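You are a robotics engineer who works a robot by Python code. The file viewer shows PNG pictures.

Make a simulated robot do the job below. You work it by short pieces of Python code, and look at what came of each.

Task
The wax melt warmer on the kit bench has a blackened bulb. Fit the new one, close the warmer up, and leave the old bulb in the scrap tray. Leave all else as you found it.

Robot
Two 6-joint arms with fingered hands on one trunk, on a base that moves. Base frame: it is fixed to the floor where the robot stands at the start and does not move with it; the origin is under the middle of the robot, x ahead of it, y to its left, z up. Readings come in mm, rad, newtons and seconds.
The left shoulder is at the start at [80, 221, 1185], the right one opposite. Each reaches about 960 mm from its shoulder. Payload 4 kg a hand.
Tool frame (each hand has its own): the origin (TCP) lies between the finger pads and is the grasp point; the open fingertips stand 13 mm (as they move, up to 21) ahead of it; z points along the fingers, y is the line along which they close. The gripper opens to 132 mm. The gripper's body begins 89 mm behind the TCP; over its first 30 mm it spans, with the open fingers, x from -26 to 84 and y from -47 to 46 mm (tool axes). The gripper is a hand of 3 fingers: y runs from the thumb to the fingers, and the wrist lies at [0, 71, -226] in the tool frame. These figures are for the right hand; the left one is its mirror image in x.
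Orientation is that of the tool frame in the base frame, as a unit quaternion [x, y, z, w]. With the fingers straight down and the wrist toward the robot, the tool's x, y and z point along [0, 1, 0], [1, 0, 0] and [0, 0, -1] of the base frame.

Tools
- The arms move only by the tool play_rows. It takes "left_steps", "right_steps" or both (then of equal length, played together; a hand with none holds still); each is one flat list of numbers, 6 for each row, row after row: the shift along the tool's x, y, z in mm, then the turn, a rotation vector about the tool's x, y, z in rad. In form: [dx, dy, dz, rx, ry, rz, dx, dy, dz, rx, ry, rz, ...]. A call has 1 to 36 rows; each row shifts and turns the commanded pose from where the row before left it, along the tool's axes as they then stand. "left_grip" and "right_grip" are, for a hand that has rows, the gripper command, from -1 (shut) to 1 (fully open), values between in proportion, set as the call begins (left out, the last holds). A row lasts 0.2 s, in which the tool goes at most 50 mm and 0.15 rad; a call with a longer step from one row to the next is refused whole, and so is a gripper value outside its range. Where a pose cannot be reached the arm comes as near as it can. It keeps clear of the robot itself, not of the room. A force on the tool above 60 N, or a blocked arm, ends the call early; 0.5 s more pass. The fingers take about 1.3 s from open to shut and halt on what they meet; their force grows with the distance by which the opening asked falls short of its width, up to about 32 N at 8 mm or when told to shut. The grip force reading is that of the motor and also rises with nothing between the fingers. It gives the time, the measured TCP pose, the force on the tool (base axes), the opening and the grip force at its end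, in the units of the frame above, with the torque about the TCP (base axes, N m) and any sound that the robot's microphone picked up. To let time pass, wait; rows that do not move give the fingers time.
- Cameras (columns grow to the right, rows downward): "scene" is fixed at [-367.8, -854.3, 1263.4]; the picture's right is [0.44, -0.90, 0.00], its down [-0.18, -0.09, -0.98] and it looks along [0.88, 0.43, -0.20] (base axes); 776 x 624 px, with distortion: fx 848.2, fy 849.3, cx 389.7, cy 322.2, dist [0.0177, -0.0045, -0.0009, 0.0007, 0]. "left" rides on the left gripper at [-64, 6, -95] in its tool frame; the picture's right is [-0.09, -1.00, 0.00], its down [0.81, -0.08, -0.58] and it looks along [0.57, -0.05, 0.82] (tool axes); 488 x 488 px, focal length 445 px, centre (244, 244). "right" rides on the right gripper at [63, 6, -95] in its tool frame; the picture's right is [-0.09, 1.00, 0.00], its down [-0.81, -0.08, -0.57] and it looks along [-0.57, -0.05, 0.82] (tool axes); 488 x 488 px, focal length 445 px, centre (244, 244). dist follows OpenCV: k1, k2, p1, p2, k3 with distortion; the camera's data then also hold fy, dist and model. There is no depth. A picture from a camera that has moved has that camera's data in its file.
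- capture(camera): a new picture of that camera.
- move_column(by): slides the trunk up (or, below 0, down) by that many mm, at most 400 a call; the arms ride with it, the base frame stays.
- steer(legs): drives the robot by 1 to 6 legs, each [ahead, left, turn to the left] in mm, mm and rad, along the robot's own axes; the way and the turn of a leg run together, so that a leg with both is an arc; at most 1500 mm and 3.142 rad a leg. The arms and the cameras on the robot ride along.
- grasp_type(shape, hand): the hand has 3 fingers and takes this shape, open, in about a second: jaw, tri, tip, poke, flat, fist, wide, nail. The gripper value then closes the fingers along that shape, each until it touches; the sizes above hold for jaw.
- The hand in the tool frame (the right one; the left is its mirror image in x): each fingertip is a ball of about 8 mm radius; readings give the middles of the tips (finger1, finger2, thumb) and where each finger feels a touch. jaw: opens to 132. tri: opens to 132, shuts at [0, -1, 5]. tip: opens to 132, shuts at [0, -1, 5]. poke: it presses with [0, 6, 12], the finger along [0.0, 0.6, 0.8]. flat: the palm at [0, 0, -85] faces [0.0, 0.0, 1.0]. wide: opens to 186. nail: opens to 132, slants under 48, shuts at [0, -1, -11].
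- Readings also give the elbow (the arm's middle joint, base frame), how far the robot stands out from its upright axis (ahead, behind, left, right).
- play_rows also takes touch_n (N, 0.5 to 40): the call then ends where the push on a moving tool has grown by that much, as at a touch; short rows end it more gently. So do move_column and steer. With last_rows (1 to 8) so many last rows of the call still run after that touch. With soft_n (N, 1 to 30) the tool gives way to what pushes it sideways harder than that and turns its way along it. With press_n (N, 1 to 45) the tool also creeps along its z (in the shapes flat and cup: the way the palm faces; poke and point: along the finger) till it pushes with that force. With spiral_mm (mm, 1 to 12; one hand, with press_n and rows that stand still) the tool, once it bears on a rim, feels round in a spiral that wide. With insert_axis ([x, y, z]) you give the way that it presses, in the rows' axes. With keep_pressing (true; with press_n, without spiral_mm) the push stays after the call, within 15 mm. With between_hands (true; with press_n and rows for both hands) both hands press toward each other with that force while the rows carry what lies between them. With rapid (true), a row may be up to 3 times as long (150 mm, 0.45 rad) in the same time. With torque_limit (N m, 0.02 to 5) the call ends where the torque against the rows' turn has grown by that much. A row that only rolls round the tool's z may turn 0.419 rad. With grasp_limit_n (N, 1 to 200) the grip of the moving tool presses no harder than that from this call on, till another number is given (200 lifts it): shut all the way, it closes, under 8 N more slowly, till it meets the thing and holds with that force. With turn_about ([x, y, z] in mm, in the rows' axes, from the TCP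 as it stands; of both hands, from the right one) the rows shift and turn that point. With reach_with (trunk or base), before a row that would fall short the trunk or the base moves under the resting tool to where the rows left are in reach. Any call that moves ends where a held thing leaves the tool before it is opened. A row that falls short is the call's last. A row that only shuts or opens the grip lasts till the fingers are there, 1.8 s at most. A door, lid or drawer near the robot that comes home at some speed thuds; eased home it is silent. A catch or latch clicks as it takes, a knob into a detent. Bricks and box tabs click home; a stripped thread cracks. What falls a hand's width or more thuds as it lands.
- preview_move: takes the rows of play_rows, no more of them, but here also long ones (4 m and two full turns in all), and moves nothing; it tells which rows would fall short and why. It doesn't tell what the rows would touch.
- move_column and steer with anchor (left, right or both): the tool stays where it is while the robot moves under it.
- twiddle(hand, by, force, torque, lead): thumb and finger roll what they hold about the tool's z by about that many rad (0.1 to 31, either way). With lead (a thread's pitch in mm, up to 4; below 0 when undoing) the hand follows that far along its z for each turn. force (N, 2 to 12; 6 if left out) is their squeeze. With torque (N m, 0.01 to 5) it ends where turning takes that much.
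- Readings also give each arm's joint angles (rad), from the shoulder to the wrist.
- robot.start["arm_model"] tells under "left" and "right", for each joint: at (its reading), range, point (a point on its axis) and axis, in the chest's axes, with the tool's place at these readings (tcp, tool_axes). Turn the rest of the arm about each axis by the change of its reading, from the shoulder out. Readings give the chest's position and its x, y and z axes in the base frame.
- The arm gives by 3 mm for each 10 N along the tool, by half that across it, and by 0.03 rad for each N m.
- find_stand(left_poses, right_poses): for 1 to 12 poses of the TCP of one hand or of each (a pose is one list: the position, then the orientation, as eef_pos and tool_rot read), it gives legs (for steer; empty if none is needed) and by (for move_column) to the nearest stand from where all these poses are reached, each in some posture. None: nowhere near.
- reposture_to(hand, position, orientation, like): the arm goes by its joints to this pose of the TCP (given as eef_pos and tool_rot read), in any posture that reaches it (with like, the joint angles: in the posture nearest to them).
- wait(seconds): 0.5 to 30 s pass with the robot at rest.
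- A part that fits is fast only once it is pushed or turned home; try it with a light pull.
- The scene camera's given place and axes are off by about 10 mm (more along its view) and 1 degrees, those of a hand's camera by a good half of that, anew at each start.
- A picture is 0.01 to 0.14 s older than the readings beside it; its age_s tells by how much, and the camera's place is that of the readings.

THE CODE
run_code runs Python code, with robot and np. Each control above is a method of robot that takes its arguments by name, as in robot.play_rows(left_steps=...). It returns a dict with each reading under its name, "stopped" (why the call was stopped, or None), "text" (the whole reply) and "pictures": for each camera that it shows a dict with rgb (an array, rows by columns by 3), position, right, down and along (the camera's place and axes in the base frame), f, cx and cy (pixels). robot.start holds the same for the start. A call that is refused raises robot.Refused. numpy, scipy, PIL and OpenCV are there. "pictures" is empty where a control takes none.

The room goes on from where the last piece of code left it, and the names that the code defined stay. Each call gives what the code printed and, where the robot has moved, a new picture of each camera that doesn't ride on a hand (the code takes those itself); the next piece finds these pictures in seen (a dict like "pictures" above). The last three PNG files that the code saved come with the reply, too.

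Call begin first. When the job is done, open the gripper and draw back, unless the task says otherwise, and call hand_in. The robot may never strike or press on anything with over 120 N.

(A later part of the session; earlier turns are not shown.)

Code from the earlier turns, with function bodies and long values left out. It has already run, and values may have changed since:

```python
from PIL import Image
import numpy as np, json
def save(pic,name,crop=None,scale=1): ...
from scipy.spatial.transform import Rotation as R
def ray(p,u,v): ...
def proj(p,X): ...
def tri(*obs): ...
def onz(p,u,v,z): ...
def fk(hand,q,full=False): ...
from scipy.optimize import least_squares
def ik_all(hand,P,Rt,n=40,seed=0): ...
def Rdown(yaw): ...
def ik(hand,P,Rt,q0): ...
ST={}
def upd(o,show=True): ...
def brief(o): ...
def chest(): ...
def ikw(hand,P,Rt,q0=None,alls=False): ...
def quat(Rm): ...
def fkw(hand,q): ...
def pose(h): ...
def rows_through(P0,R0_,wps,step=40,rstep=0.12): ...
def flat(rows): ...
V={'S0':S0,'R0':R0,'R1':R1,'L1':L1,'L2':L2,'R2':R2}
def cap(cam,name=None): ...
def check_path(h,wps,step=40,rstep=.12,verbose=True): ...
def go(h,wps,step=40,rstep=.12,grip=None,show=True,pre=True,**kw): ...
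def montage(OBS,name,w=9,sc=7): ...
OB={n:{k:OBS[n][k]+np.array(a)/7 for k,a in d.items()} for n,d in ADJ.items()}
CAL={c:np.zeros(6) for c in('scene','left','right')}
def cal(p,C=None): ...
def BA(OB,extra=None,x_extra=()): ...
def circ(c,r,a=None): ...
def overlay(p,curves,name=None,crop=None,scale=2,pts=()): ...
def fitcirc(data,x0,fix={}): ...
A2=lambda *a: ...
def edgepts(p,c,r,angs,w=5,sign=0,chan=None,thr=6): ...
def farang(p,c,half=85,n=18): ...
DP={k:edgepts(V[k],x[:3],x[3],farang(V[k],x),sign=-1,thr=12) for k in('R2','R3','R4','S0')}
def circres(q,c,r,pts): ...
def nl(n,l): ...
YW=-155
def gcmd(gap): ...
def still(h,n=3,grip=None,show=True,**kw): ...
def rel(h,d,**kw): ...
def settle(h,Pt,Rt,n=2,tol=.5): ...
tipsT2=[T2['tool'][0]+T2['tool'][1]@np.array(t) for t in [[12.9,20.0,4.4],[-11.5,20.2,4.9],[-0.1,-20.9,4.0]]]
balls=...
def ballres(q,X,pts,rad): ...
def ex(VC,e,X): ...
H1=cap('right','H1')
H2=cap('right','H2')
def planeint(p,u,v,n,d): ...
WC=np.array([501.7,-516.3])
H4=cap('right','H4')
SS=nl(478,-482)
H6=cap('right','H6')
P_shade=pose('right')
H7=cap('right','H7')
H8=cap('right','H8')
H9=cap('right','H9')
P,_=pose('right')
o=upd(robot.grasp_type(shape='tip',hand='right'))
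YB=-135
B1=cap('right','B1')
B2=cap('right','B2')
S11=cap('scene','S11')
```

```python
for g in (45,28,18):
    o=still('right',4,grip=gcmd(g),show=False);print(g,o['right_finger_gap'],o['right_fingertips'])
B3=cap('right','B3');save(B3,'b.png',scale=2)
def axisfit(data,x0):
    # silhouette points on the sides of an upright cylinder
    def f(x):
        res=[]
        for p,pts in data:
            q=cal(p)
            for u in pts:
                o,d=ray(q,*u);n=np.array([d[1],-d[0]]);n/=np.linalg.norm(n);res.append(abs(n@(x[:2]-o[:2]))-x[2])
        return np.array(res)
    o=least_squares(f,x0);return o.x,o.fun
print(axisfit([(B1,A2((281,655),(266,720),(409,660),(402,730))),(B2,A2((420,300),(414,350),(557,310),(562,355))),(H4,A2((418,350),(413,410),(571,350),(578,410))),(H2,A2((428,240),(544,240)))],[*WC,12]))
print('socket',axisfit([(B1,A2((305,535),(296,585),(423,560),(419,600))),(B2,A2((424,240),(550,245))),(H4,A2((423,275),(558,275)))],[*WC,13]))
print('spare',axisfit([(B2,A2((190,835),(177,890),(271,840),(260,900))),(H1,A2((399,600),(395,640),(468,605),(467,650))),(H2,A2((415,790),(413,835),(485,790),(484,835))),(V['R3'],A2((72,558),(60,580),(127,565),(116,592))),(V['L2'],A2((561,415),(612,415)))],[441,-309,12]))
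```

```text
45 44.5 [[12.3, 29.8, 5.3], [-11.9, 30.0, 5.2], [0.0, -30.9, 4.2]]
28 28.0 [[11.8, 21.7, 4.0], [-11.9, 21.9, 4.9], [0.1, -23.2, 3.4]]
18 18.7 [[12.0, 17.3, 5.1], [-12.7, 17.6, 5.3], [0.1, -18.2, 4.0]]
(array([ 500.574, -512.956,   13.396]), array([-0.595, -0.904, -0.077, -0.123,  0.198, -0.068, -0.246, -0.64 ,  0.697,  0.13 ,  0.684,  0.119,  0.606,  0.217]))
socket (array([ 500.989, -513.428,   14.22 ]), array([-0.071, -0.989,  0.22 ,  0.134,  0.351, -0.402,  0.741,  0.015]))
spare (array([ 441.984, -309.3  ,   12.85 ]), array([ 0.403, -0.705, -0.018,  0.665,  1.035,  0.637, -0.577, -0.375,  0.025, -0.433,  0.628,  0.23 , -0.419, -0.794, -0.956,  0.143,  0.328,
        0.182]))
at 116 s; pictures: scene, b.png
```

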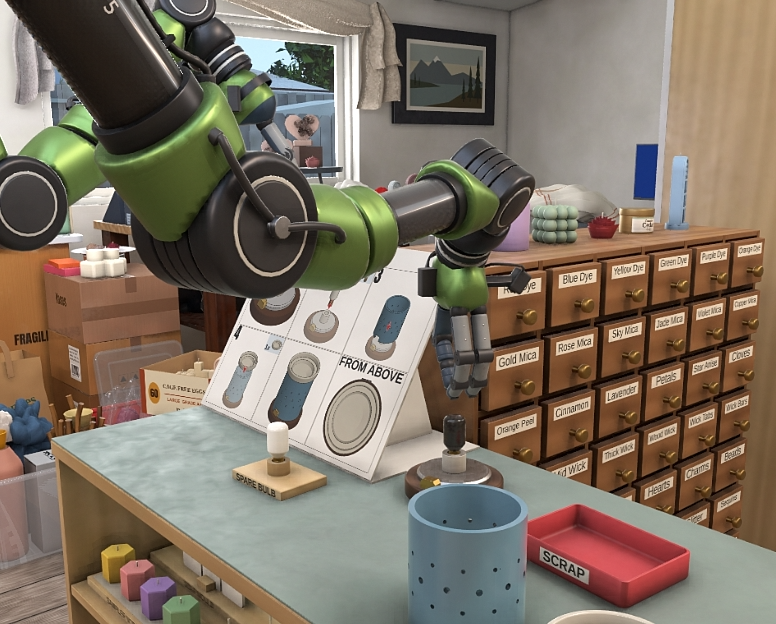

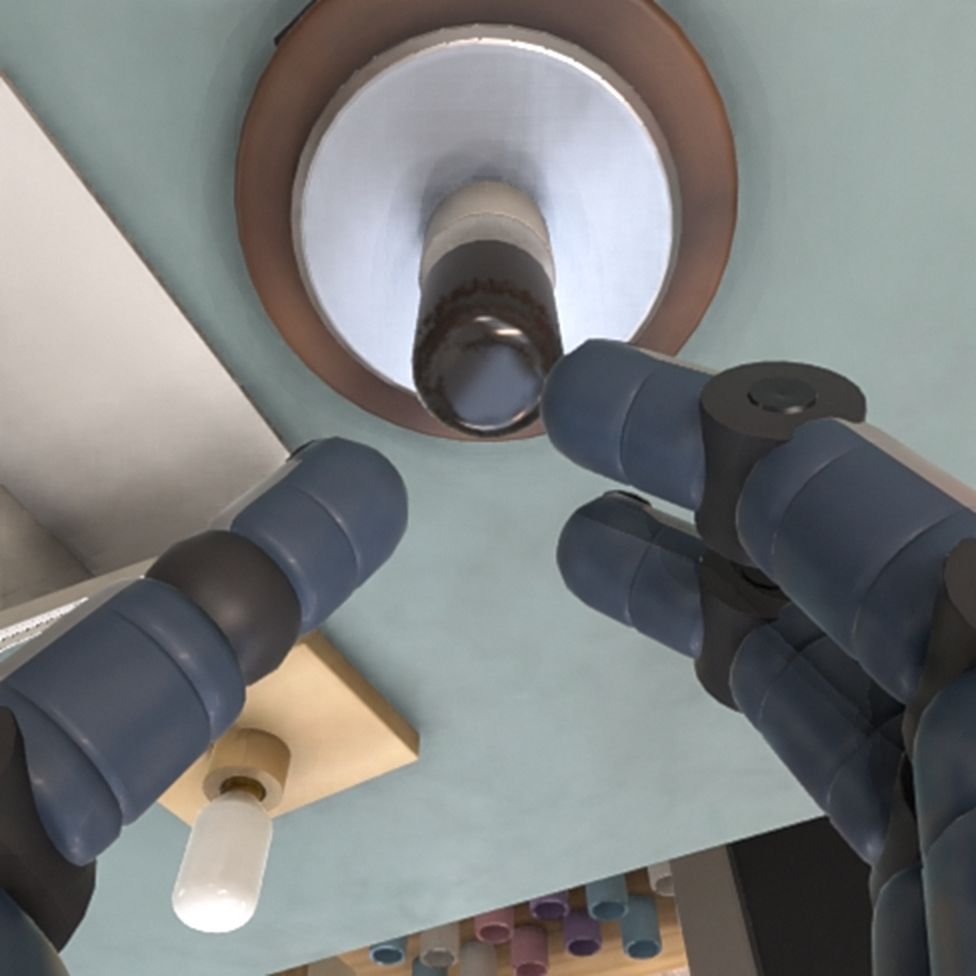

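```python
sp=lambda *a:np.array([(390+u/6,380+v/6) for u,v in a])
print(axisfit([(B1,A2((281,655),(266,720),(409,660),(402,730))),(B2,A2((420,300),(414,350),(557,310),(562,355))),(S11,sp((320,270),(321,370),(456,270),(455,370)))],[*WC,12]))
xd,res=fitcirc([(B2,A2((301,225),(670,225),(485,41),(400,372),(600,366))),(B1,A2((200,490),(538,520),(360,390),(470,633),(270,630)))],[*WC,911,40]);print(xd,res.round(1))
def bulbcurves(c,top,r=13,axis=None):
    return [circ([c[0],c[1],top],r-5),circ([c[0],c[1],top-6],r),circ([c[0],c[1],top-34],r)]
cs=bulbcurves(WC,980)+[circ([*WC,935],14),circ([*WC,xd[2]],xd[3])]
a=overlay(B1,cs,crop=(80,170,290,420),scale=3);b=overlay(B2,cs,crop=(130,0,360,250),scale=3);c=overlay(S11,cs,crop=(400,400,510,500),scale=7)
def side(ims,name):
    M=Image.new('RGB',(sum(i.width for i in ims),max(i.height for i in ims)));x=0
    for i in ims: M.paste(i,(x,0));x+=i.width
    M.save(name)
side([a,b],'a.png');c.save('c.png')
```

```text
(array([ 502.612, -516.118,   12.768]), array([-0.656, -0.957,  0.538,  0.493,  0.598,  0.347, -0.791, -1.165,  0.424, -0.057,  0.515,  0.71 ]))
[ 502.335 -515.845  913.005   40.261] [ 3.3 -1.8 -0.1 -2.6  0.2 -2.   2.5 -0.5  0.1  1.1]
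at 116 s; pictures: a.png, c.png
```

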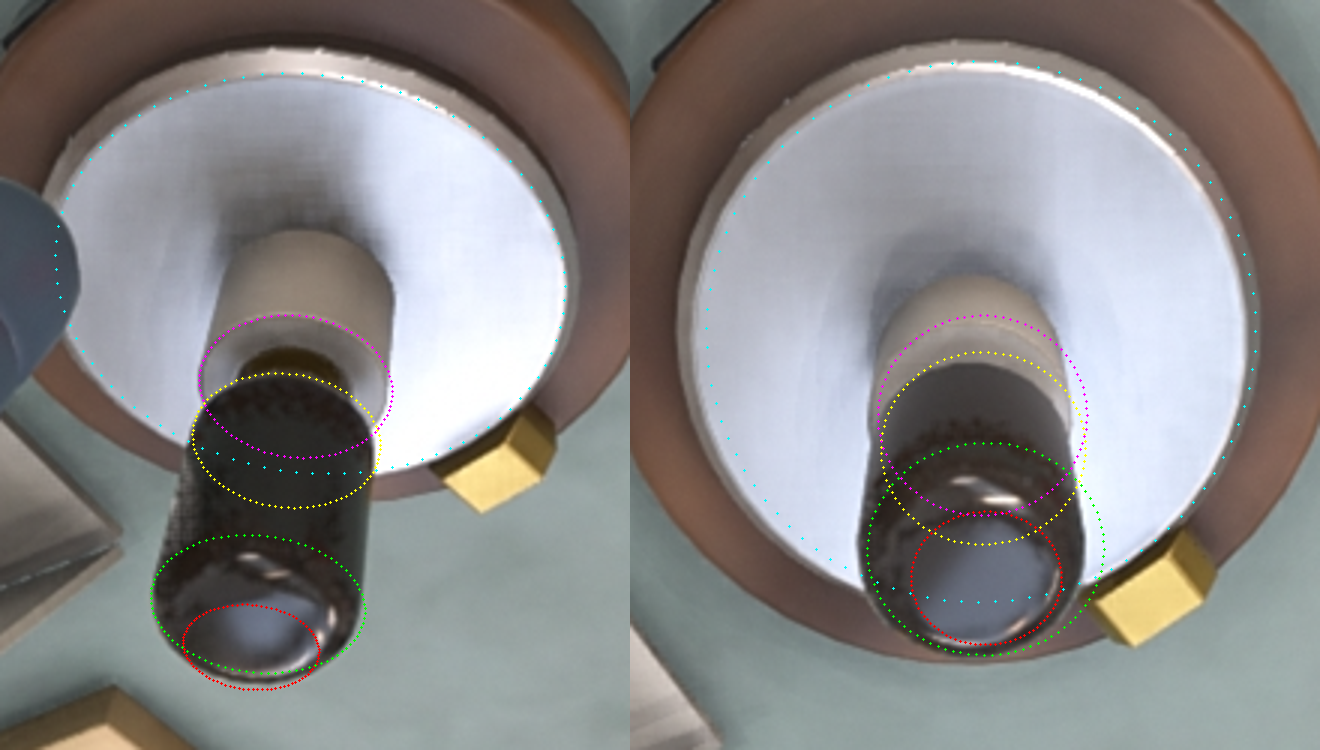

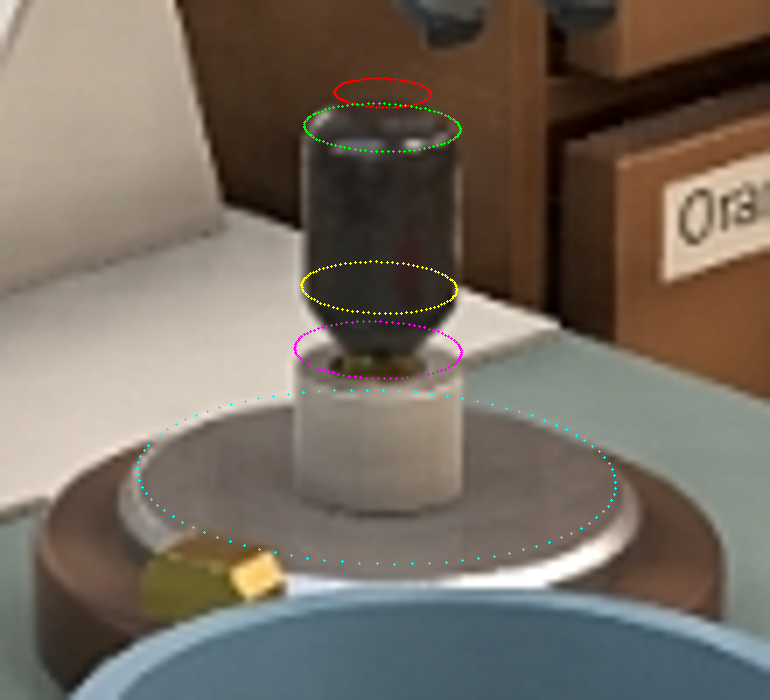

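```python
BC=np.array([502.3,-515.5])
still('right',4,grip=gcmd(46),show=False)
Rb=Rdown(YB)
tgt=np.array([*BC,964])-Rb@np.array([0,1,0])
go('right',(tgt+[0,0,25],Rb),step=6,touch_n=3,pre=False,show=False)
go('right',(tgt,Rb),step=4,touch_n=3,pre=False)
B4=cap('right','B4');S12=cap('scene','S12')
P,Rc=pose('right')
cs=bulbcurves((P+Rc@[0,1,0])[:2],976.5,12.6)
overlay(B4,cs,'a.png');save(S12,'c.png',(390,380,520,520),6)
```

```text
t=121.0 stopped=None
 left: p=[561.1, -187.1, 1221.3] F=[-0.3, -0.6, 0.6] T=[0.01, -0.03, 0.0] gap=131.9 gf=0.0
 right: p=[502.1, -514.1, 962.6] F=[0.3, -1.0, 1.2] T=[0.02, 0.03, -0.01] gap=45.7 gf=0.1
 right joints allow a turn about the tool's z of: [0.524, -0.873]
at 121 s; pictures: scene, a.png, c.png
```

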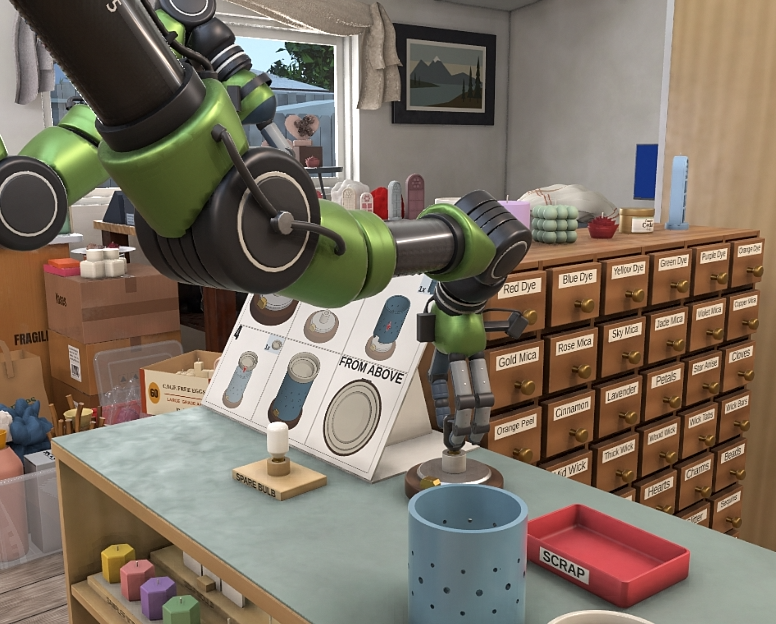

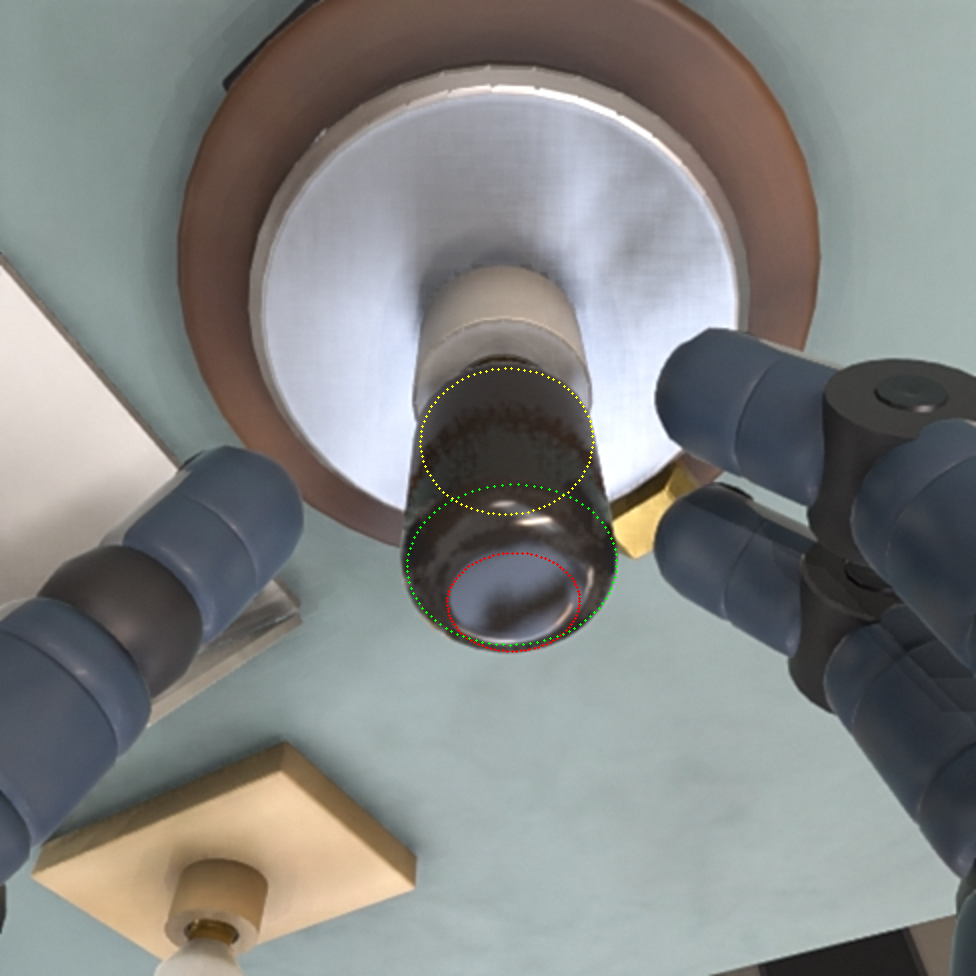

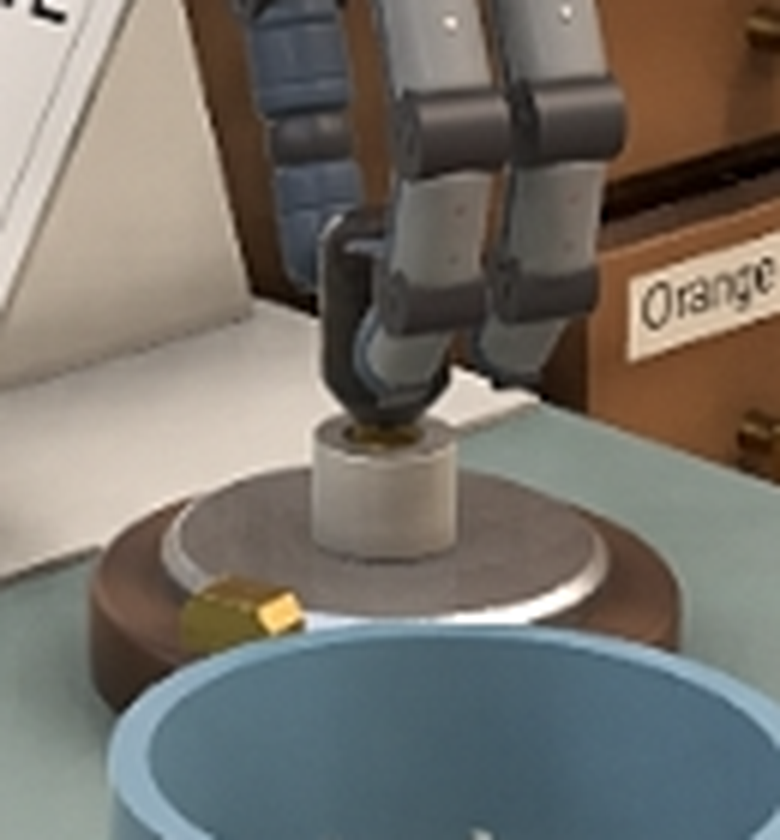

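```python
still('right',3,grip=gcmd(32),show=False)
o=still('right',1,grip=-1,grasp_limit_n=6)
o=still('right',5);print(o['right_fingertips'])
B5=cap('right','B5');save(B5,'a.png',scale=2)
```

```text
t=123.9 stopped=None
 left: p=[561.1, -187.1, 1221.3] F=[-0.5, 0.2, -0.3] T=[0.0, -0.02, 0.0] gap=131.9 gf=0.0
 right: p=[502.2, -514.4, 962.3] F=[-0.7, -0.4, 0.3] T=[0.01, 0.04, 0.01] gap=19.1 gf=4.7
 left_mean force: [0.0, -0.05, -0.02]
 right_mean force: [-0.21, -0.24, 0.1]
 right_touch: [[6.5, 12.4, 4.6], [-8.0, 15.1, 5.5], [-1.4, -8.9, 3.9]]
 right joints allow a turn about the tool's z of: [0.524, -0.873]
t=125.2 stopped=None
 left: p=[561.0, -187.2, 1221.3] F=[-1.0, 0.4, -0.2] T=[0.03, -0.02, 0.01] gap=131.9 gf=0.0
 right: p=[502.1, -514.4, 962.4] F=[0.2, -0.6, 0.6] T=[0.02, 0.06, -0.02] gap=18.7 gf=5.8
 left_mean force: [0.12, 0.06, 0.04]
 right_mean force: [0.27, -0.79, 0.16]
 right_touch: [[7.3, 12.6, 5.4], [-7.6, 13.9, 4.8], [-1.5, -9.1, 3.8]]
 right joints allow a turn about the tool's z of: [0.524, -0.873]
[[12.4, 16.7, 5.2], [-11.8, 20.1, 5.1], [0.4, -15.6, 4.3]]
at 125 s; pictures: scene, a.png
```

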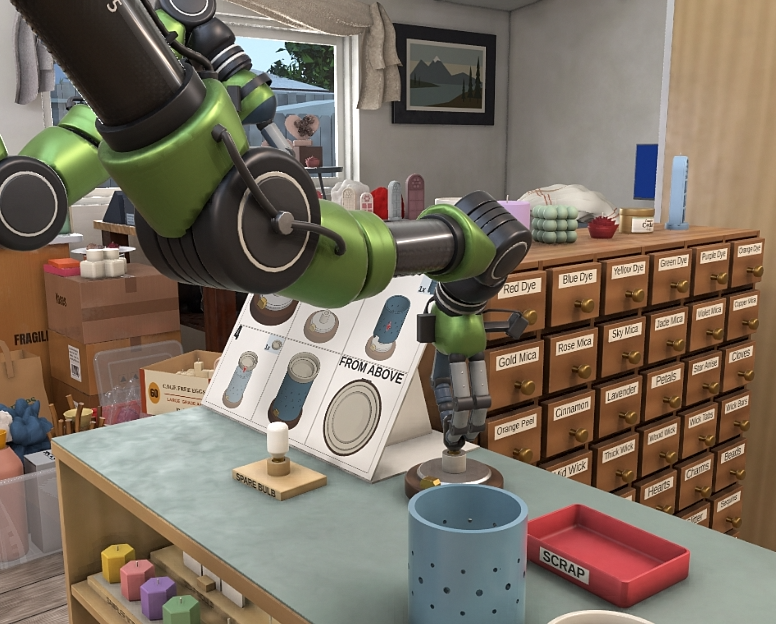

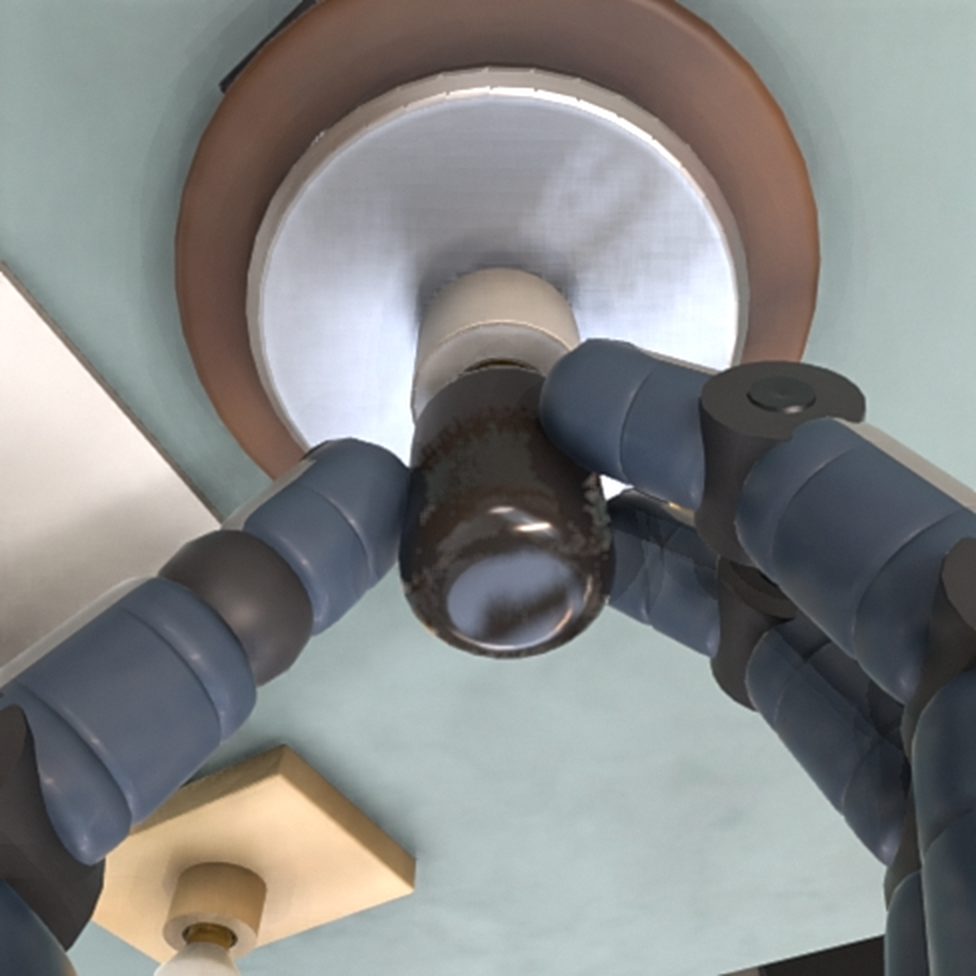

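```python
def tipcentre(t):
    t=np.array(t)[:,:2];A=2*(t[1:]-t[0]);b=(t[1:]**2).sum(1)-(t[0]**2).sum();c=np.linalg.solve(A,b);return c.round(1),round(float(np.linalg.norm(t[0]-c)),1)
still('right',3,grip=gcmd(28),show=False)
upd(robot.play_rows(right_steps=[-.8,.7,0,0,0,0]*2+[0]*12),False)
o=still('right',1,grip=-1,grasp_limit_n=6,show=False)
o=still('right',5);print(o['right_fingertips'],tipcentre(o['right_fingertips']))
G_old=pose('right')
B6=cap('right','B6')
o=upd(robot.twiddle(hand='right',by=-0.3,force=6));print(o['text'])
B7=cap('right','B7');side([Image.fromarray(B6['rgb']).resize((732,732)),Image.fromarray(B7['rgb']).resize((732,732))],'a.png')
```

```text
t=130.1 stopped=None
 left: p=[560.3, -187.1, 1220.9] F=[-0.4, 0.7, -0.7] T=[0.02, 0.02, 0.02] gap=131.9 gf=0.0
 right: p=[499.9, -515.5, 961.8] F=[-0.1, -1.2, -0.5] T=[-0.03, 0.01, 0.0] gap=19.5 gf=5.8
 left_mean force: [-0.31, 0.18, 0.07]
 right_mean force: [-0.65, -0.89, 0.02]
 right_touch: [[7.0, 13.2, 4.8], [-8.0, 11.8, 4.8], [-1.2, -10.5, 3.2]]
 right joints allow a turn about the tool's z of: [0.524, -0.873]
[[11.8, 17.2, 5.6], [-11.4, 17.2, 4.6], [-0.6, -18.4, 3.0]] (array([0.2, 1.3]), 19.7)
t=135.6 stopped=None
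 left: p=[560.3, -187.0, 1220.8] F=[0.3, -0.1, 0.1] T=[0.01, -0.01, 0.02] gap=131.9 gf=0.1
 right: p=[501.4, -513.9, 962.5] F=[-0.1, 0.2, 0.4] T=[-0.02, 0.03, 0.02] gap=27.6 gf=0.1
 left_mean force: [0.03, 0.21, -0.07]
 right_mean force: [-0.34, -0.13, -0.05]
 fingers rolled: -0.297
 strokes: 1
clock: 135.6
left_eef_pos: [560.3, -187.0, 1220.8]
left_tool_rot: [-0.197, 0.98, 0.0, -0.001]
left_ft_force: [0.3, -0.1, 0.1]
left_mean force: [0.03, 0.21, -0.07]
left_torque: [0.01, -0.01, 0.02]
left_finger_gap: 131.9
left_finger_force: 0.1
left_shape: jaw
left_fingertips: [[-12.3, 73.7, 4.7], [12.3, 74.3, 5.0], [-0.6, -74.6, 4.4]]
left_joint angles: [0.195, 0.501, 0.0, 1.895, 0.599, -1.895, 2.505]
left_elbow: [271.0, -70.0, 1223.3]
right_eef_pos: [501.4, -513.9, 962.5]
right_tool_rot: [0.971, -0.239, 0.001, 0.002]
right_ft_force: [-0.1, 0.2, 0.4]
right_mean force: [-0.34, -0.13, -0.05]
right_torque: [-0.02, 0.03, 0.02]
right_finger_gap: 27.6
right_finger_force: 0.1
right_shape: tip
right_fingertips: [[12.1, 22.0, 5.9], [-12.2, 22.5, 5.4], [-0.1, -23.6, 3.4]]
right_joint angles: [-0.154, 0.604, 0.0, 0.913, -2.456, 1.368, -1.415]
right_elbow: [136.2, -495.5, 1246.7]
trunk travel left (down, up): [-786.0, 54.0]
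robot x, y, heading: [-92.4, -204.7, -0.384]
stands out: [756.0, 290.0, 367.0, 302.0]
chest position: [-88.4, -204.4, 1533.2]
chest axes: [[0.9252, -0.3794, -0.0033], [0.3794, 0.9252, -0.0005], [0.0033, -0.0008, 1.0]]
fingers rolled: -0.297
strokes: 1
at 136 s; pictures: scene, a.png
```

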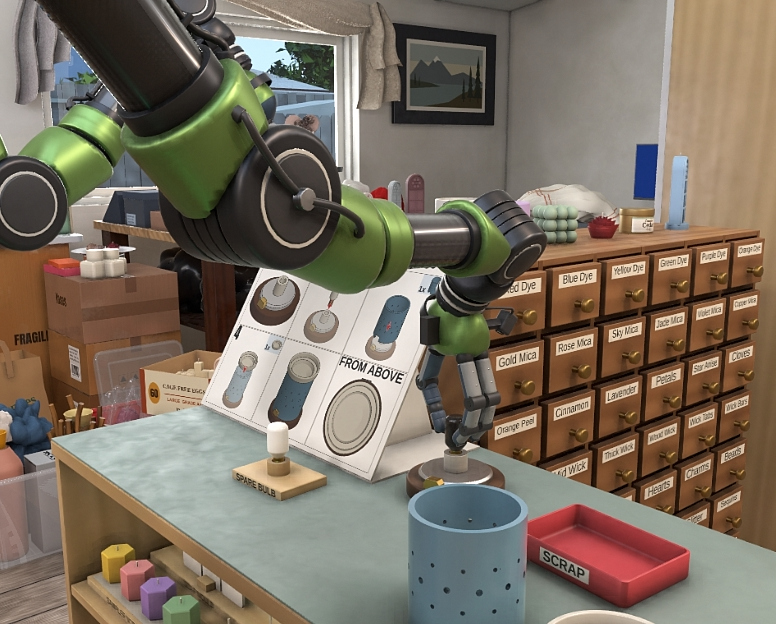

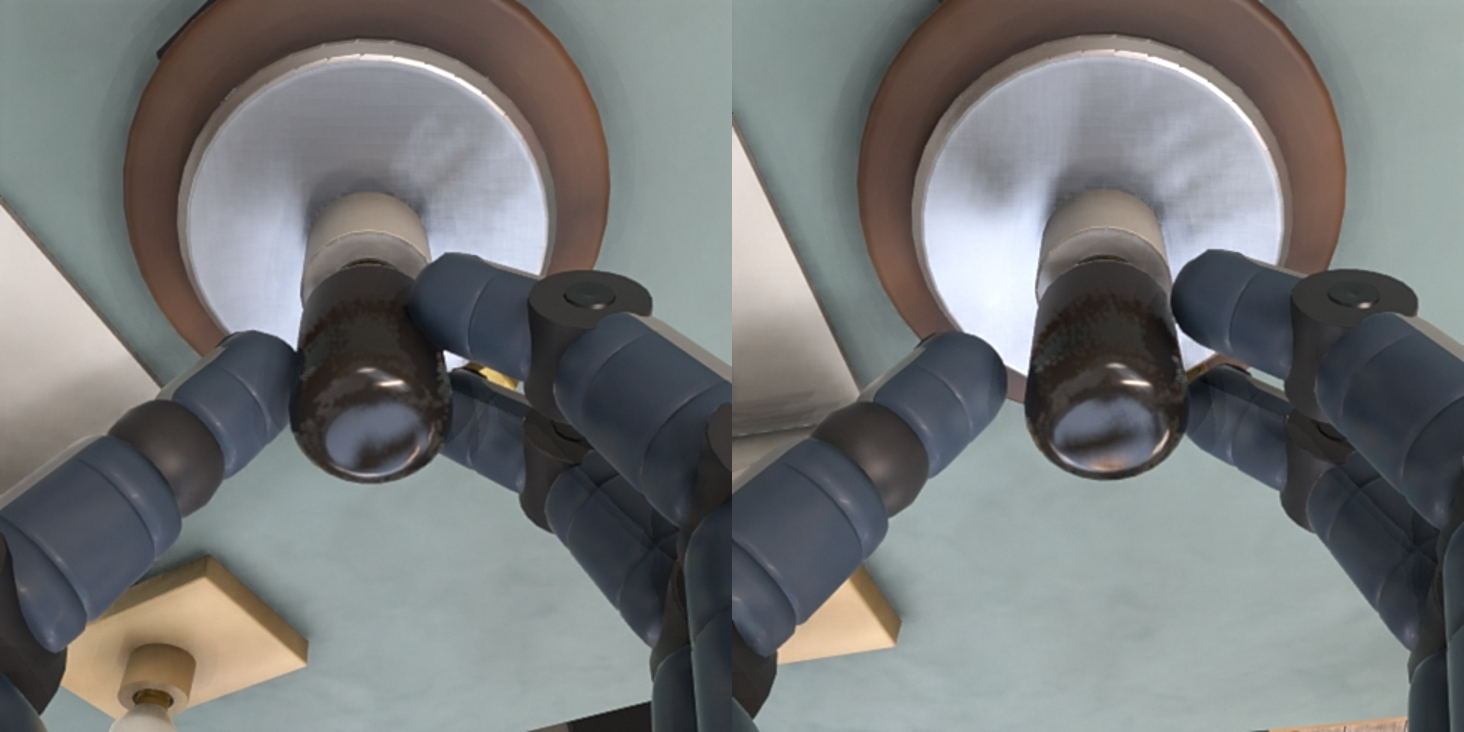

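```python
S13=cap('scene','S13')
def crop(p,box,s): return Image.fromarray(p['rgb']).crop(box).resize((int((box[2]-box[0])*s),int((box[3]-box[1])*s)),Image.BICUBIC)
side([crop(S12,(395,400,515,510),6),crop(S13,(395,400,515,510),6)],'a.png')
```

```text
at 136 s; pictures: a.png
```

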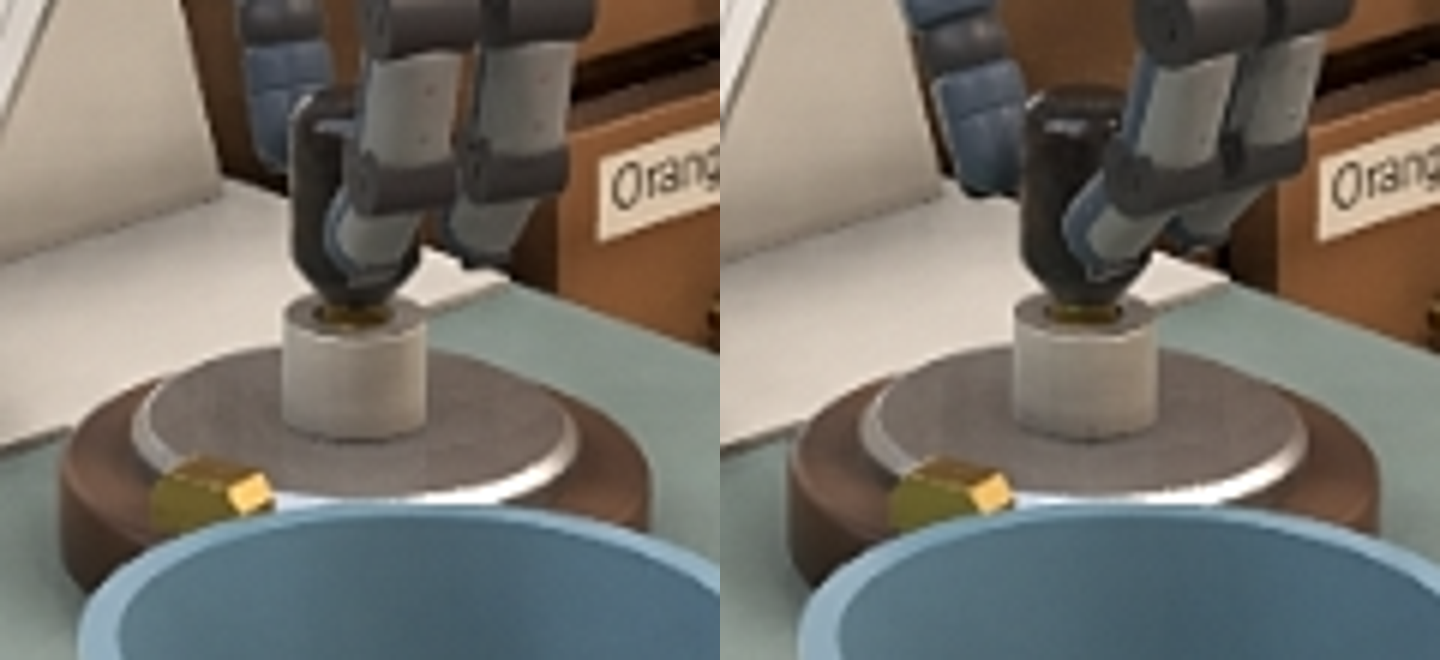

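```python
def Rhold(az,pitch,roll=0):
    a=np.radians(az+180);p_=np.radians(pitch);f=np.array([np.cos(a),np.sin(a),0]);u=np.array([0,0,1.])
    z=np.cos(p_)*f-np.sin(p_)*u;x=np.sin(p_)*f+np.cos(p_)*u;y=np.cross(z,x)
    return np.stack([x,y,z],1)@R.from_euler('z',roll,degrees=True).as_matrix()
for az in (135,145):
  for pitch in (35,42):
    Rh=Rhold(az,pitch);Pt=np.array([*(WC+25*np.array([np.cos(np.radians(az)),np.sin(np.radians(az))])),925])
    for q in ikw('left',Pt,Rh,alls=True): print(az,pitch,q,fkw('left',q)[2][[3,5]].round().tolist())
print(fkw('right',ST['right_joint angles'])[2].round())
for yaw in range(-165,-70,10):
    q,c=ikw('right',[*BC,963],Rdown(yaw));print(yaw,q,c<1e-6,fkw('right',q)[2][[3,5]].round().tolist())
```

```text
135 35 [-0.633  0.269  0.     1.033 -1.199 -0.978 -0.396] [[137.0, -145.0, 1182.0], [303.0, -418.0, 1054.0]]
135 35 [-0.633  0.269  0.     1.033  1.943  0.977  2.745] [[137.0, -145.0, 1182.0], [303.0, -418.0, 1054.0]]
135 42 [-0.625  0.298  0.     1.057 -1.07  -1.037 -0.589] [[143.0, -153.0, 1186.0], [315.0, -430.0, 1076.0]]
135 42 [-0.625  0.298  0.     1.057  2.071  1.037  2.553] [[143.0, -153.0, 1186.0], [315.0, -430.0, 1076.0]]
145 35 [-0.698  0.355  0.     0.905 -1.197 -1.176 -0.258] [[143.0, -176.0, 1195.0], [289.0, -454.0, 1054.0]]
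145 35 [-0.697  0.355  0.     0.905  1.945  1.176  2.884] [[143.0, -176.0, 1195.0], [289.0, -454.0, 1054.0]]
145 42 [-0.682  0.379  0.     0.936  2.057  1.217  2.71 ] [[149.0, -182.0, 1199.0], [303.0, -464.0, 1076.0]]
145 42 [-0.682  0.379  0.     0.936 -1.084 -1.217 -0.432] [[149.0, -182.0, 1199.0], [303.0, -464.0, 1076.0]]
[[-101. -437. 1637.]
 [-102. -437. 1534.]
 [ -40. -452. 1441.]
 [ 136. -494. 1246.]
 [ 240. -519. 1203.]
 [ 466. -573. 1190.]
 [ 487. -534. 1136.]]
-165 [-0.211  0.462  0.     1.144 -2.806  0.983 -0.537] True [[96.0, -473.0, 1215.0], [434.0, -534.0, 1189.0]]
-155 [-0.192  0.483  0.     1.11  -2.686  1.046 -0.753] True [[102.0, -478.0, 1219.0], [438.0, -545.0, 1189.0]]
-145 [-0.175  0.512  0.     1.064 -2.59   1.123 -0.952] True [[110.0, -483.0, 1225.0], [444.0, -556.0, 1189.0]]
-135 [-0.162  0.547  0.     1.006 -2.518  1.209 -1.136] True [[120.0, -489.0, 1233.0], [452.0, -565.0, 1189.0]]
-125 [-0.152  0.589  0.     0.935 -2.47   1.297 -1.309] True [[131.0, -494.0, 1243.0], [462.0, -573.0, 1189.0]]
-115 [-0.146  0.638  0.     0.85  -2.444  1.383 -1.475] True [[145.0, -498.0, 1255.0], [472.0, -580.0, 1189.0]]
-105 [-0.144  0.695  0.     0.748 -2.438  1.463 -1.64 ] True [[160.0, -503.0, 1270.0], [484.0, -584.0, 1189.0]]
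-95 [-0.146  0.764  0.     0.622 -2.452  1.528 -1.809] True [[177.0, -507.0, 1289.0], [496.0, -586.0, 1189.0]]
-85 [-0.151  0.86   0.     0.438 -2.486  1.563 -1.993] True [[198.0, -510.0, 1317.0], [508.0, -586.0, 1189.0]]
-75 [-0.159  0.974  0.     0.211 -2.539  1.552 -2.191] False [[221.0, -513.0, 1354.0], [516.0, -582.0, 1190.0]]
at 136 s; pictures: none, as the robot has not moved
```

```python
def handpts(h,P,Rc,gap=132):
    s=1 if h=='right' else -1;g=gap/2+16
    pts=[[s*x,y,z] for x in(-22,22) for y,z in((g,10),(g+18,-25),(47,-90),(47,-138),(-g,10),(-g-18,-25),(-47,-90),(-47,-138))]+[[s*84,6,-95],[s*70,6,-80],[-s*42,0,-115]]
    return P+np.array(pts)@Rc.T
def cardclear(X):
    n=0.921*X[:,0]-0.389*X[:,1];l=0.389*X[:,0]+0.921*X[:,1];z=X[:,2]
    a=np.array([605,885.]);b=np.array([757,1150.]);u=(b-a)/np.linalg.norm(b-a);w=np.c_[n,z]-a
    t=np.clip(w@u,0,np.linalg.norm(b-a));d=np.linalg.norm(w-t[:,None]*u,axis=1)
    dl=np.maximum(0,np.maximum(-197-l,l-215));return float(np.hypot(d,dl).min())
def armpts(h,q):
    P,Rc,p=fkw(h,q);out=[]
    for a,b,r0,r1 in((p[1],p[3],60,70),(p[3],p[5],60,50),(p[5],P-Rc[:,2]*110,50,45)):
        for s in np.linspace(0,1,8): out.append([*(a+(b-a)*s),r0+(r1-r0)*s])
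    return np.array(out)
def armclear(ql,qr):
    a=armpts('left',ql);b=armpts('right',qr)
    return float((np.linalg.norm(a[:,None,:3]-b[None,:,:3],axis=2)-a[:,None,3]-b[None,:,3]).min())
AZ,PI=140,40
Rh=Rhold(AZ,PI)
ql=np.array(ST['left_joint angles']);qr=np.array(ST['right_joint angles'])
qpre,c=ikw('left',[470,-260,1090],Rh,[-.6,.27,0,1.3,-1.2,-1,-.4]);print(qpre,c)
wps=[]
for s in np.linspace(0,1,11)[1:]:
    q=ql+(qpre-ql)*s;P,Rc,pp=fkw('left',q);hp=handpts('left',P,Rc,60);wps.append((P,Rc))
    print(P.round(),'card',round(cardclear(hp)),'arm',round(armclear(q,qr)),'minz',hp[:,2].min().round(),pp[3].round())
Pt=np.array([*(WC+25*np.array([np.cos(np.radians(AZ)),np.sin(np.radians(AZ))])),925])
qh,c=ikw('left',Pt,Rh,qpre);print(qh,c,cardclear(handpts('left',Pt,Rh,36)))
for yaw in(-160,-135,-100): print(armclear(qh,ikw('right',[*BC,963],Rdown(yaw))[0]))
```

```text
[-0.267 -0.235  0.     2.136 -0.749 -1.138 -1.234] 3.381280785968207e-23
[ 584. -177. 1198.] card 111 arm 297 minz 1178.0 [ 250.  -74. 1208.]
[ 606. -172. 1186.] card 93 arm 287 minz 1155.0 [ 225.  -76. 1195.]
[ 622. -173. 1184.] card 82 arm 273 minz 1143.0 [ 198.  -75. 1183.]
[ 628. -184. 1189.] card 78 arm 260 minz 1140.0 [ 172.  -71. 1174.]
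[ 623. -204. 1193.] card 80 arm 248 minz 1135.0 [ 145.  -65. 1167.]
[ 606. -230. 1190.] card 85 arm 237 minz 1132.0 [ 120.  -56. 1161.]
[ 579. -256. 1177.] card 95 arm 230 minz 1115.0 [  94.  -45. 1158.]
[ 544. -273. 1153.] card 108 arm 226 minz 1101.0 [  70.  -32. 1156.]
[ 506. -276. 1122.] card 123 arm 217 minz 1082.0 [  47.  -16. 1157.]
[ 470. -260. 1090.] card 139 arm 211 minz 1067.0 [  26.    2. 1160.]
[-0.659  0.325  0.     0.999 -1.113 -1.114 -0.461] 8.220350756636352e-22 17.08247760410768
43.799586560911166
43.79958252278087
43.799584981419144
at 136 s; pictures: none, as the robot has not moved
```

```python
still('left',6,grip=gcmd(36),show=False)
o=go('left',wps,step=45,rstep=.14);print(o['left_joint angles'],o['left_fingertips'])
AZ=143;Rh=Rhold(AZ,PI,0)
ua=np.array([np.cos(np.radians(AZ)),np.sin(np.radians(AZ)),0])
Pa=np.array([*BC,0])+ua*110+[0,0,1010]
check_path('left',[([430,-380,1060],Rh),(Pa,Rh)])
o=go('left',[([430,-380,1060],Rh),(Pa,Rh)],step=25)
Pb=np.array([*BC,0])+ua*75+[0,0,950]
o=go('left',(Pb,Rh),step=15,touch_n=4)
L3=cap('left','L3');save(L3,'a.png',scale=2)
```

```text
t=146.9 stopped=None
 left: p=[469.8, -260.8, 1088.6] F=[-0.2, 0.7, -0.1] T=[0.0, -0.02, 0.03] gap=35.9 gf=0.1
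 right: p=[501.0, -514.1, 962.8] F=[-1.0, 0.3, -0.3] T=[0.04, -0.02, -0.01] gap=28.2 gf=0.0
 left joints allow a turn about the tool's z of: [1.047, -4.712]
[-0.271, -0.239, 0.0, 2.142, -0.752, -1.14, -1.232] [[-12.5, 24.7, 5.4], [12.0, 24.7, 5.8], [-0.4, -27.5, 4.4]]
path 7 worst 8.3e-24 qend [-0.755  0.076  0.     1.582 -1.029 -1.407 -0.692] min elbow z 1157
t=150.2 stopped=None
 left: p=[416.5, -449.4, 1012.1] F=[0.1, 0.6, -0.3] T=[0.01, 0.0, -0.05] gap=35.9 gf=0.1
 right: p=[500.4, -513.3, 962.1] F=[-0.3, -0.5, -0.1] T=[0.03, 0.0, 0.02] gap=28.2 gf=0.1
 left joints allow a turn about the tool's z of: [1.92, -4.189]
t=153.5 stopped=None
 left: p=[441.3, -469.4, 951.0] F=[-0.6, 0.0, -0.4] T=[0.02, 0.02, -0.01] gap=35.9 gf=0.1
 right: p=[500.4, -513.5, 962.0] F=[0.3, -0.3, -0.3] T=[-0.01, 0.0, -0.02] gap=28.2 gf=0.1
 left joints allow a turn about the tool's z of: [1.745, -4.014]
at 153 s; pictures: scene, a.png
```

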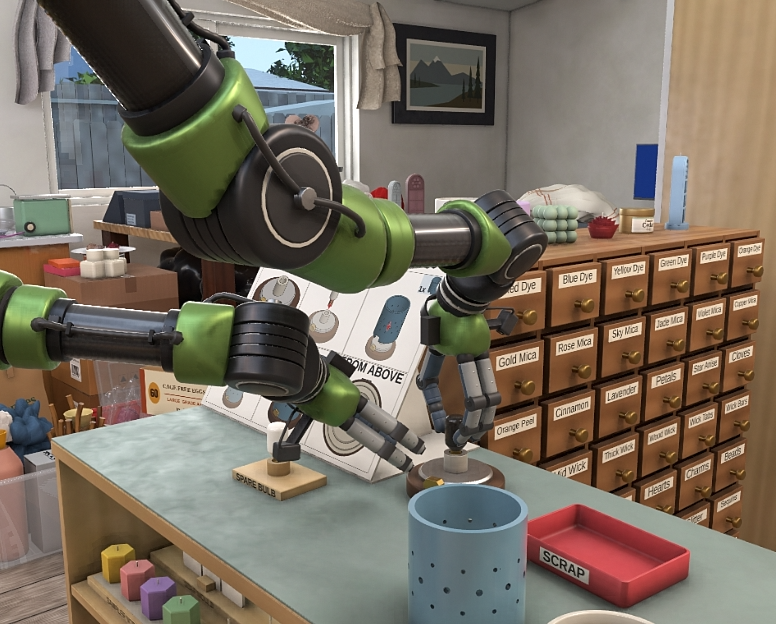

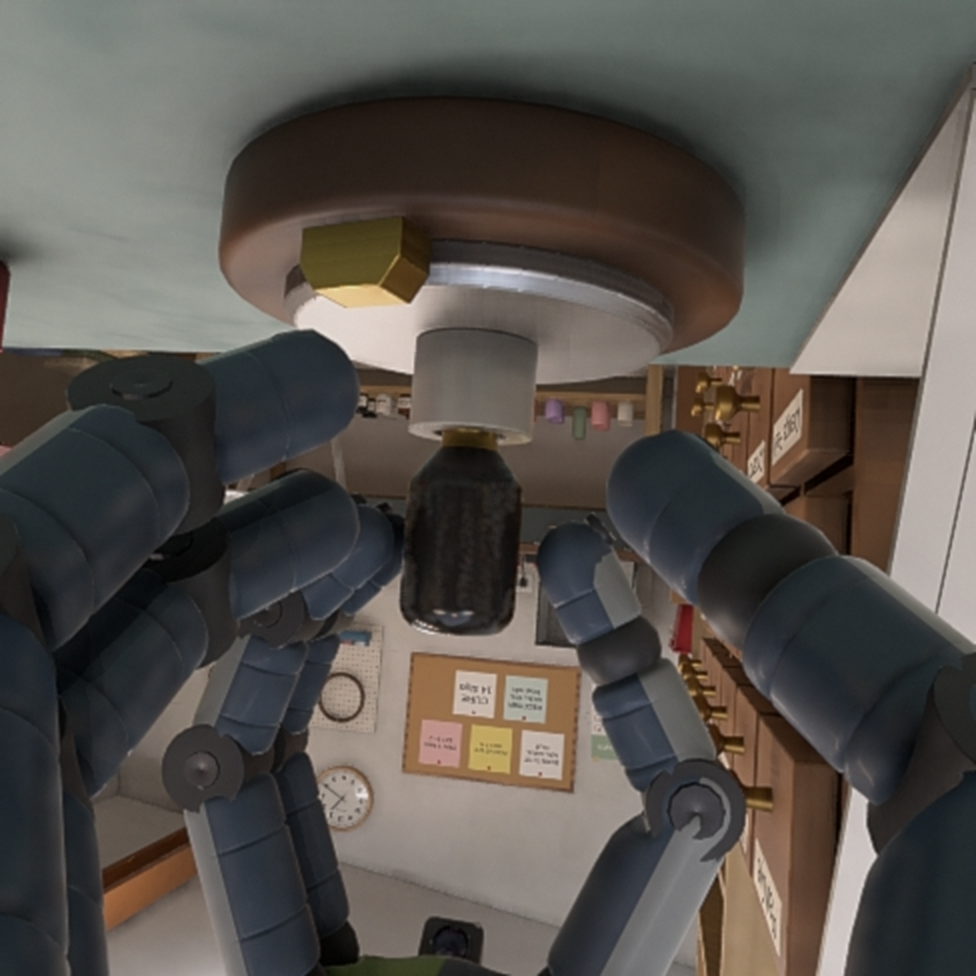

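```python
tl=[[-12.4,24.9,5.3],[12.1,24.9,5.5],[-0.4,-27.2,4.3]]
tipsL3=[L3['tool'][0]+L3['tool'][1]@np.array(t) for t in tl]
ballsL=[A2((359,385),(345,347),(310,331),(350,412)),A2((358,520),(345,488),(310,469),(345,552)),A2((607,490),(620,452),(660,431),(615,522))]
def ex(VC,e,X):
    a=np.concatenate([circres(VC[k],e[:3],e[3],DP[k])/(3 if k=='D1' else 1) for k in DP])
    b=np.concatenate([ballres(VC['T2'],t,p_,e[4]) for t,p_ in zip(tipsT2,balls)])/.5
    c=np.concatenate([ballres(VC['L3'],t,p_,e[4]) for t,p_ in zip(tipsL3,ballsL)])/.5
    return np.r_[a,b,c,(X['benchFL'][2]-879.5)/1.5,(X['benchFR'][2]-879.5)/2]
print([np.round(ballres(cal(L3),t,p_,8.3),1) for t,p_ in zip(tipsL3,ballsL)])
C_,X_,e=BA(OB,ex,np.r_[501.6,-516.8,1022,54.3,8]);print(e)
print([np.round(ballres(cal(L3,C_),t,p_,e[4]),1) for t,p_ in zip(tipsL3,ballsL)])
for a,b in zip([(569,402),(620,370),(647,397),(597,430)],[(455,658),(498,634),(521,657),(481,682)]):
    print(tri((cal(B2),*A2(*a)),(cal(B1),*A2(*b))))
```

```text
[array([-1.8,  0.7,  2. , -3.5]), array([-1.9,  0.1,  2.4, -3.5]), array([-0.7,  1. ,  2.5, -1.2])]
scene [  5.394  -9.223 -23.916   0.01   -0.003  -0.004] sd [3.987 6.216 3.536 0.006 0.004 0.003]
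left [  4.09   -0.28  -16.52    0.01   -0.006  -0.   ] sd [0.459 0.402 1.335 0.001 0.002 0.002]
right [-0.217 -5.863 -1.104  0.     0.002 -0.001] sd [0.265 0.339 0.855 0.001 0.001 0.001]
bBL [ 491.1 -274.5  892.5] {'R1': 0.4, 'L1': 0.1, 'L2': 0.5, 'R2': 0.6, 'R3': 0.2, 'R4': 0.3}
bBR [ 457.9 -368.9  892. ] {'R1': 0.2, 'L1': 0.4, 'L2': 0.6, 'R2': 0.5, 'R3': 0.2, 'R4': 0.6, 'S0': 0.1}
bFR [ 392.2 -345.6  891.5] {'R1': 0.3, 'L1': 0.3, 'L2': 1.5, 'R2': 0.5, 'R3': 0.5, 'R4': 0.3, 'S0': 0.4}
bFL [ 424.8 -251.5  891.8] {'R1': 0.3, 'L1': 0.6, 'L2': 0.5, 'R2': 0.7, 'S0': 0.6}
benchFL [434.9  69.5 880.2] {'R1': 0.9, 'L1': 0.9, 'R2': 0.5, 'S0': 0.1}
benchFR [  61.3 -816.5  879.3] {'R0': 0.1, 'L2': 0.1}
cardFR [ 480.4 -417.4  886. ] {'L1': 0.3, 'L2': 0.4, 'S0': 0.2}
cab [  14.3 1249.5   -4.5] {'R1': 1.0, 'R2': 0.2, 'R3': 0.4, 'R4': 0.7}
cab2 [-226.8 1355.6  -10.2] {'R1': 1.0, 'R2': 0.5, 'R3': 1.1, 'R4': 0.6}
[ 501.325 -517.366 1023.695   54.087    7.769]
[array([-0.5, -0. ,  0.1, -0.7]), array([-0.5, -0.5,  0.4, -0.4]), array([-1.4, -1.1,  0.7, -0.1])]
(array([ 460.934, -497.493,  913.184]), [0.6, 0.6])
(array([ 457.918, -511.935,  913.639]), [0.4, 0.4])
(array([ 449.474, -511.671,  916.585]), [0.0, 0.0])
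(array([ 451.425, -497.021,  915.792]), [0.5, 0.5])
at 153 s; pictures: none, as the robot has not moved
```

```python
CAL['left']=C_['left']
B8=cap('right','B8');S14=cap('scene','S14')
sp2=lambda *a:np.array([(395+(u-720)/6,400+v/6) for u,v in a])
print(axisfit([(L3,A2((415,350),(410,420),(537,350),(533,425))),(S13,sp2((1014,350),(1014,410),(1158,350),(1158,410)))],[*WC,14]))
BC=np.array([502.5,-516.5])
def basecurves(c): return [circ([*c,933],14),circ([*c,910.5],41),circ([*c,902],57.5),circ([*c,880],57.5)]
ka=np.radians(168.6);KEY=np.array([BC[0]+48.3*np.cos(ka),BC[1]+48.3*np.sin(ka),914.7])
a=overlay(L3,basecurves(BC)+bulbcurves(BC,976.5,12.6),crop=(90,30,400,340),scale=2.4,pts=[KEY]);b=overlay(B8,basecurves(BC)+bulbcurves(BC,976.5,12.6),crop=(80,0,420,340),scale=2.2,pts=[KEY]);side([a,b],'a.png')
```

```text
(array([ 505.915, -517.361,   14.504]), array([ 0.434,  0.201,  0.173,  0.498, -0.263, -0.438, -0.423, -0.182]))
at 153 s; pictures: a.png
```

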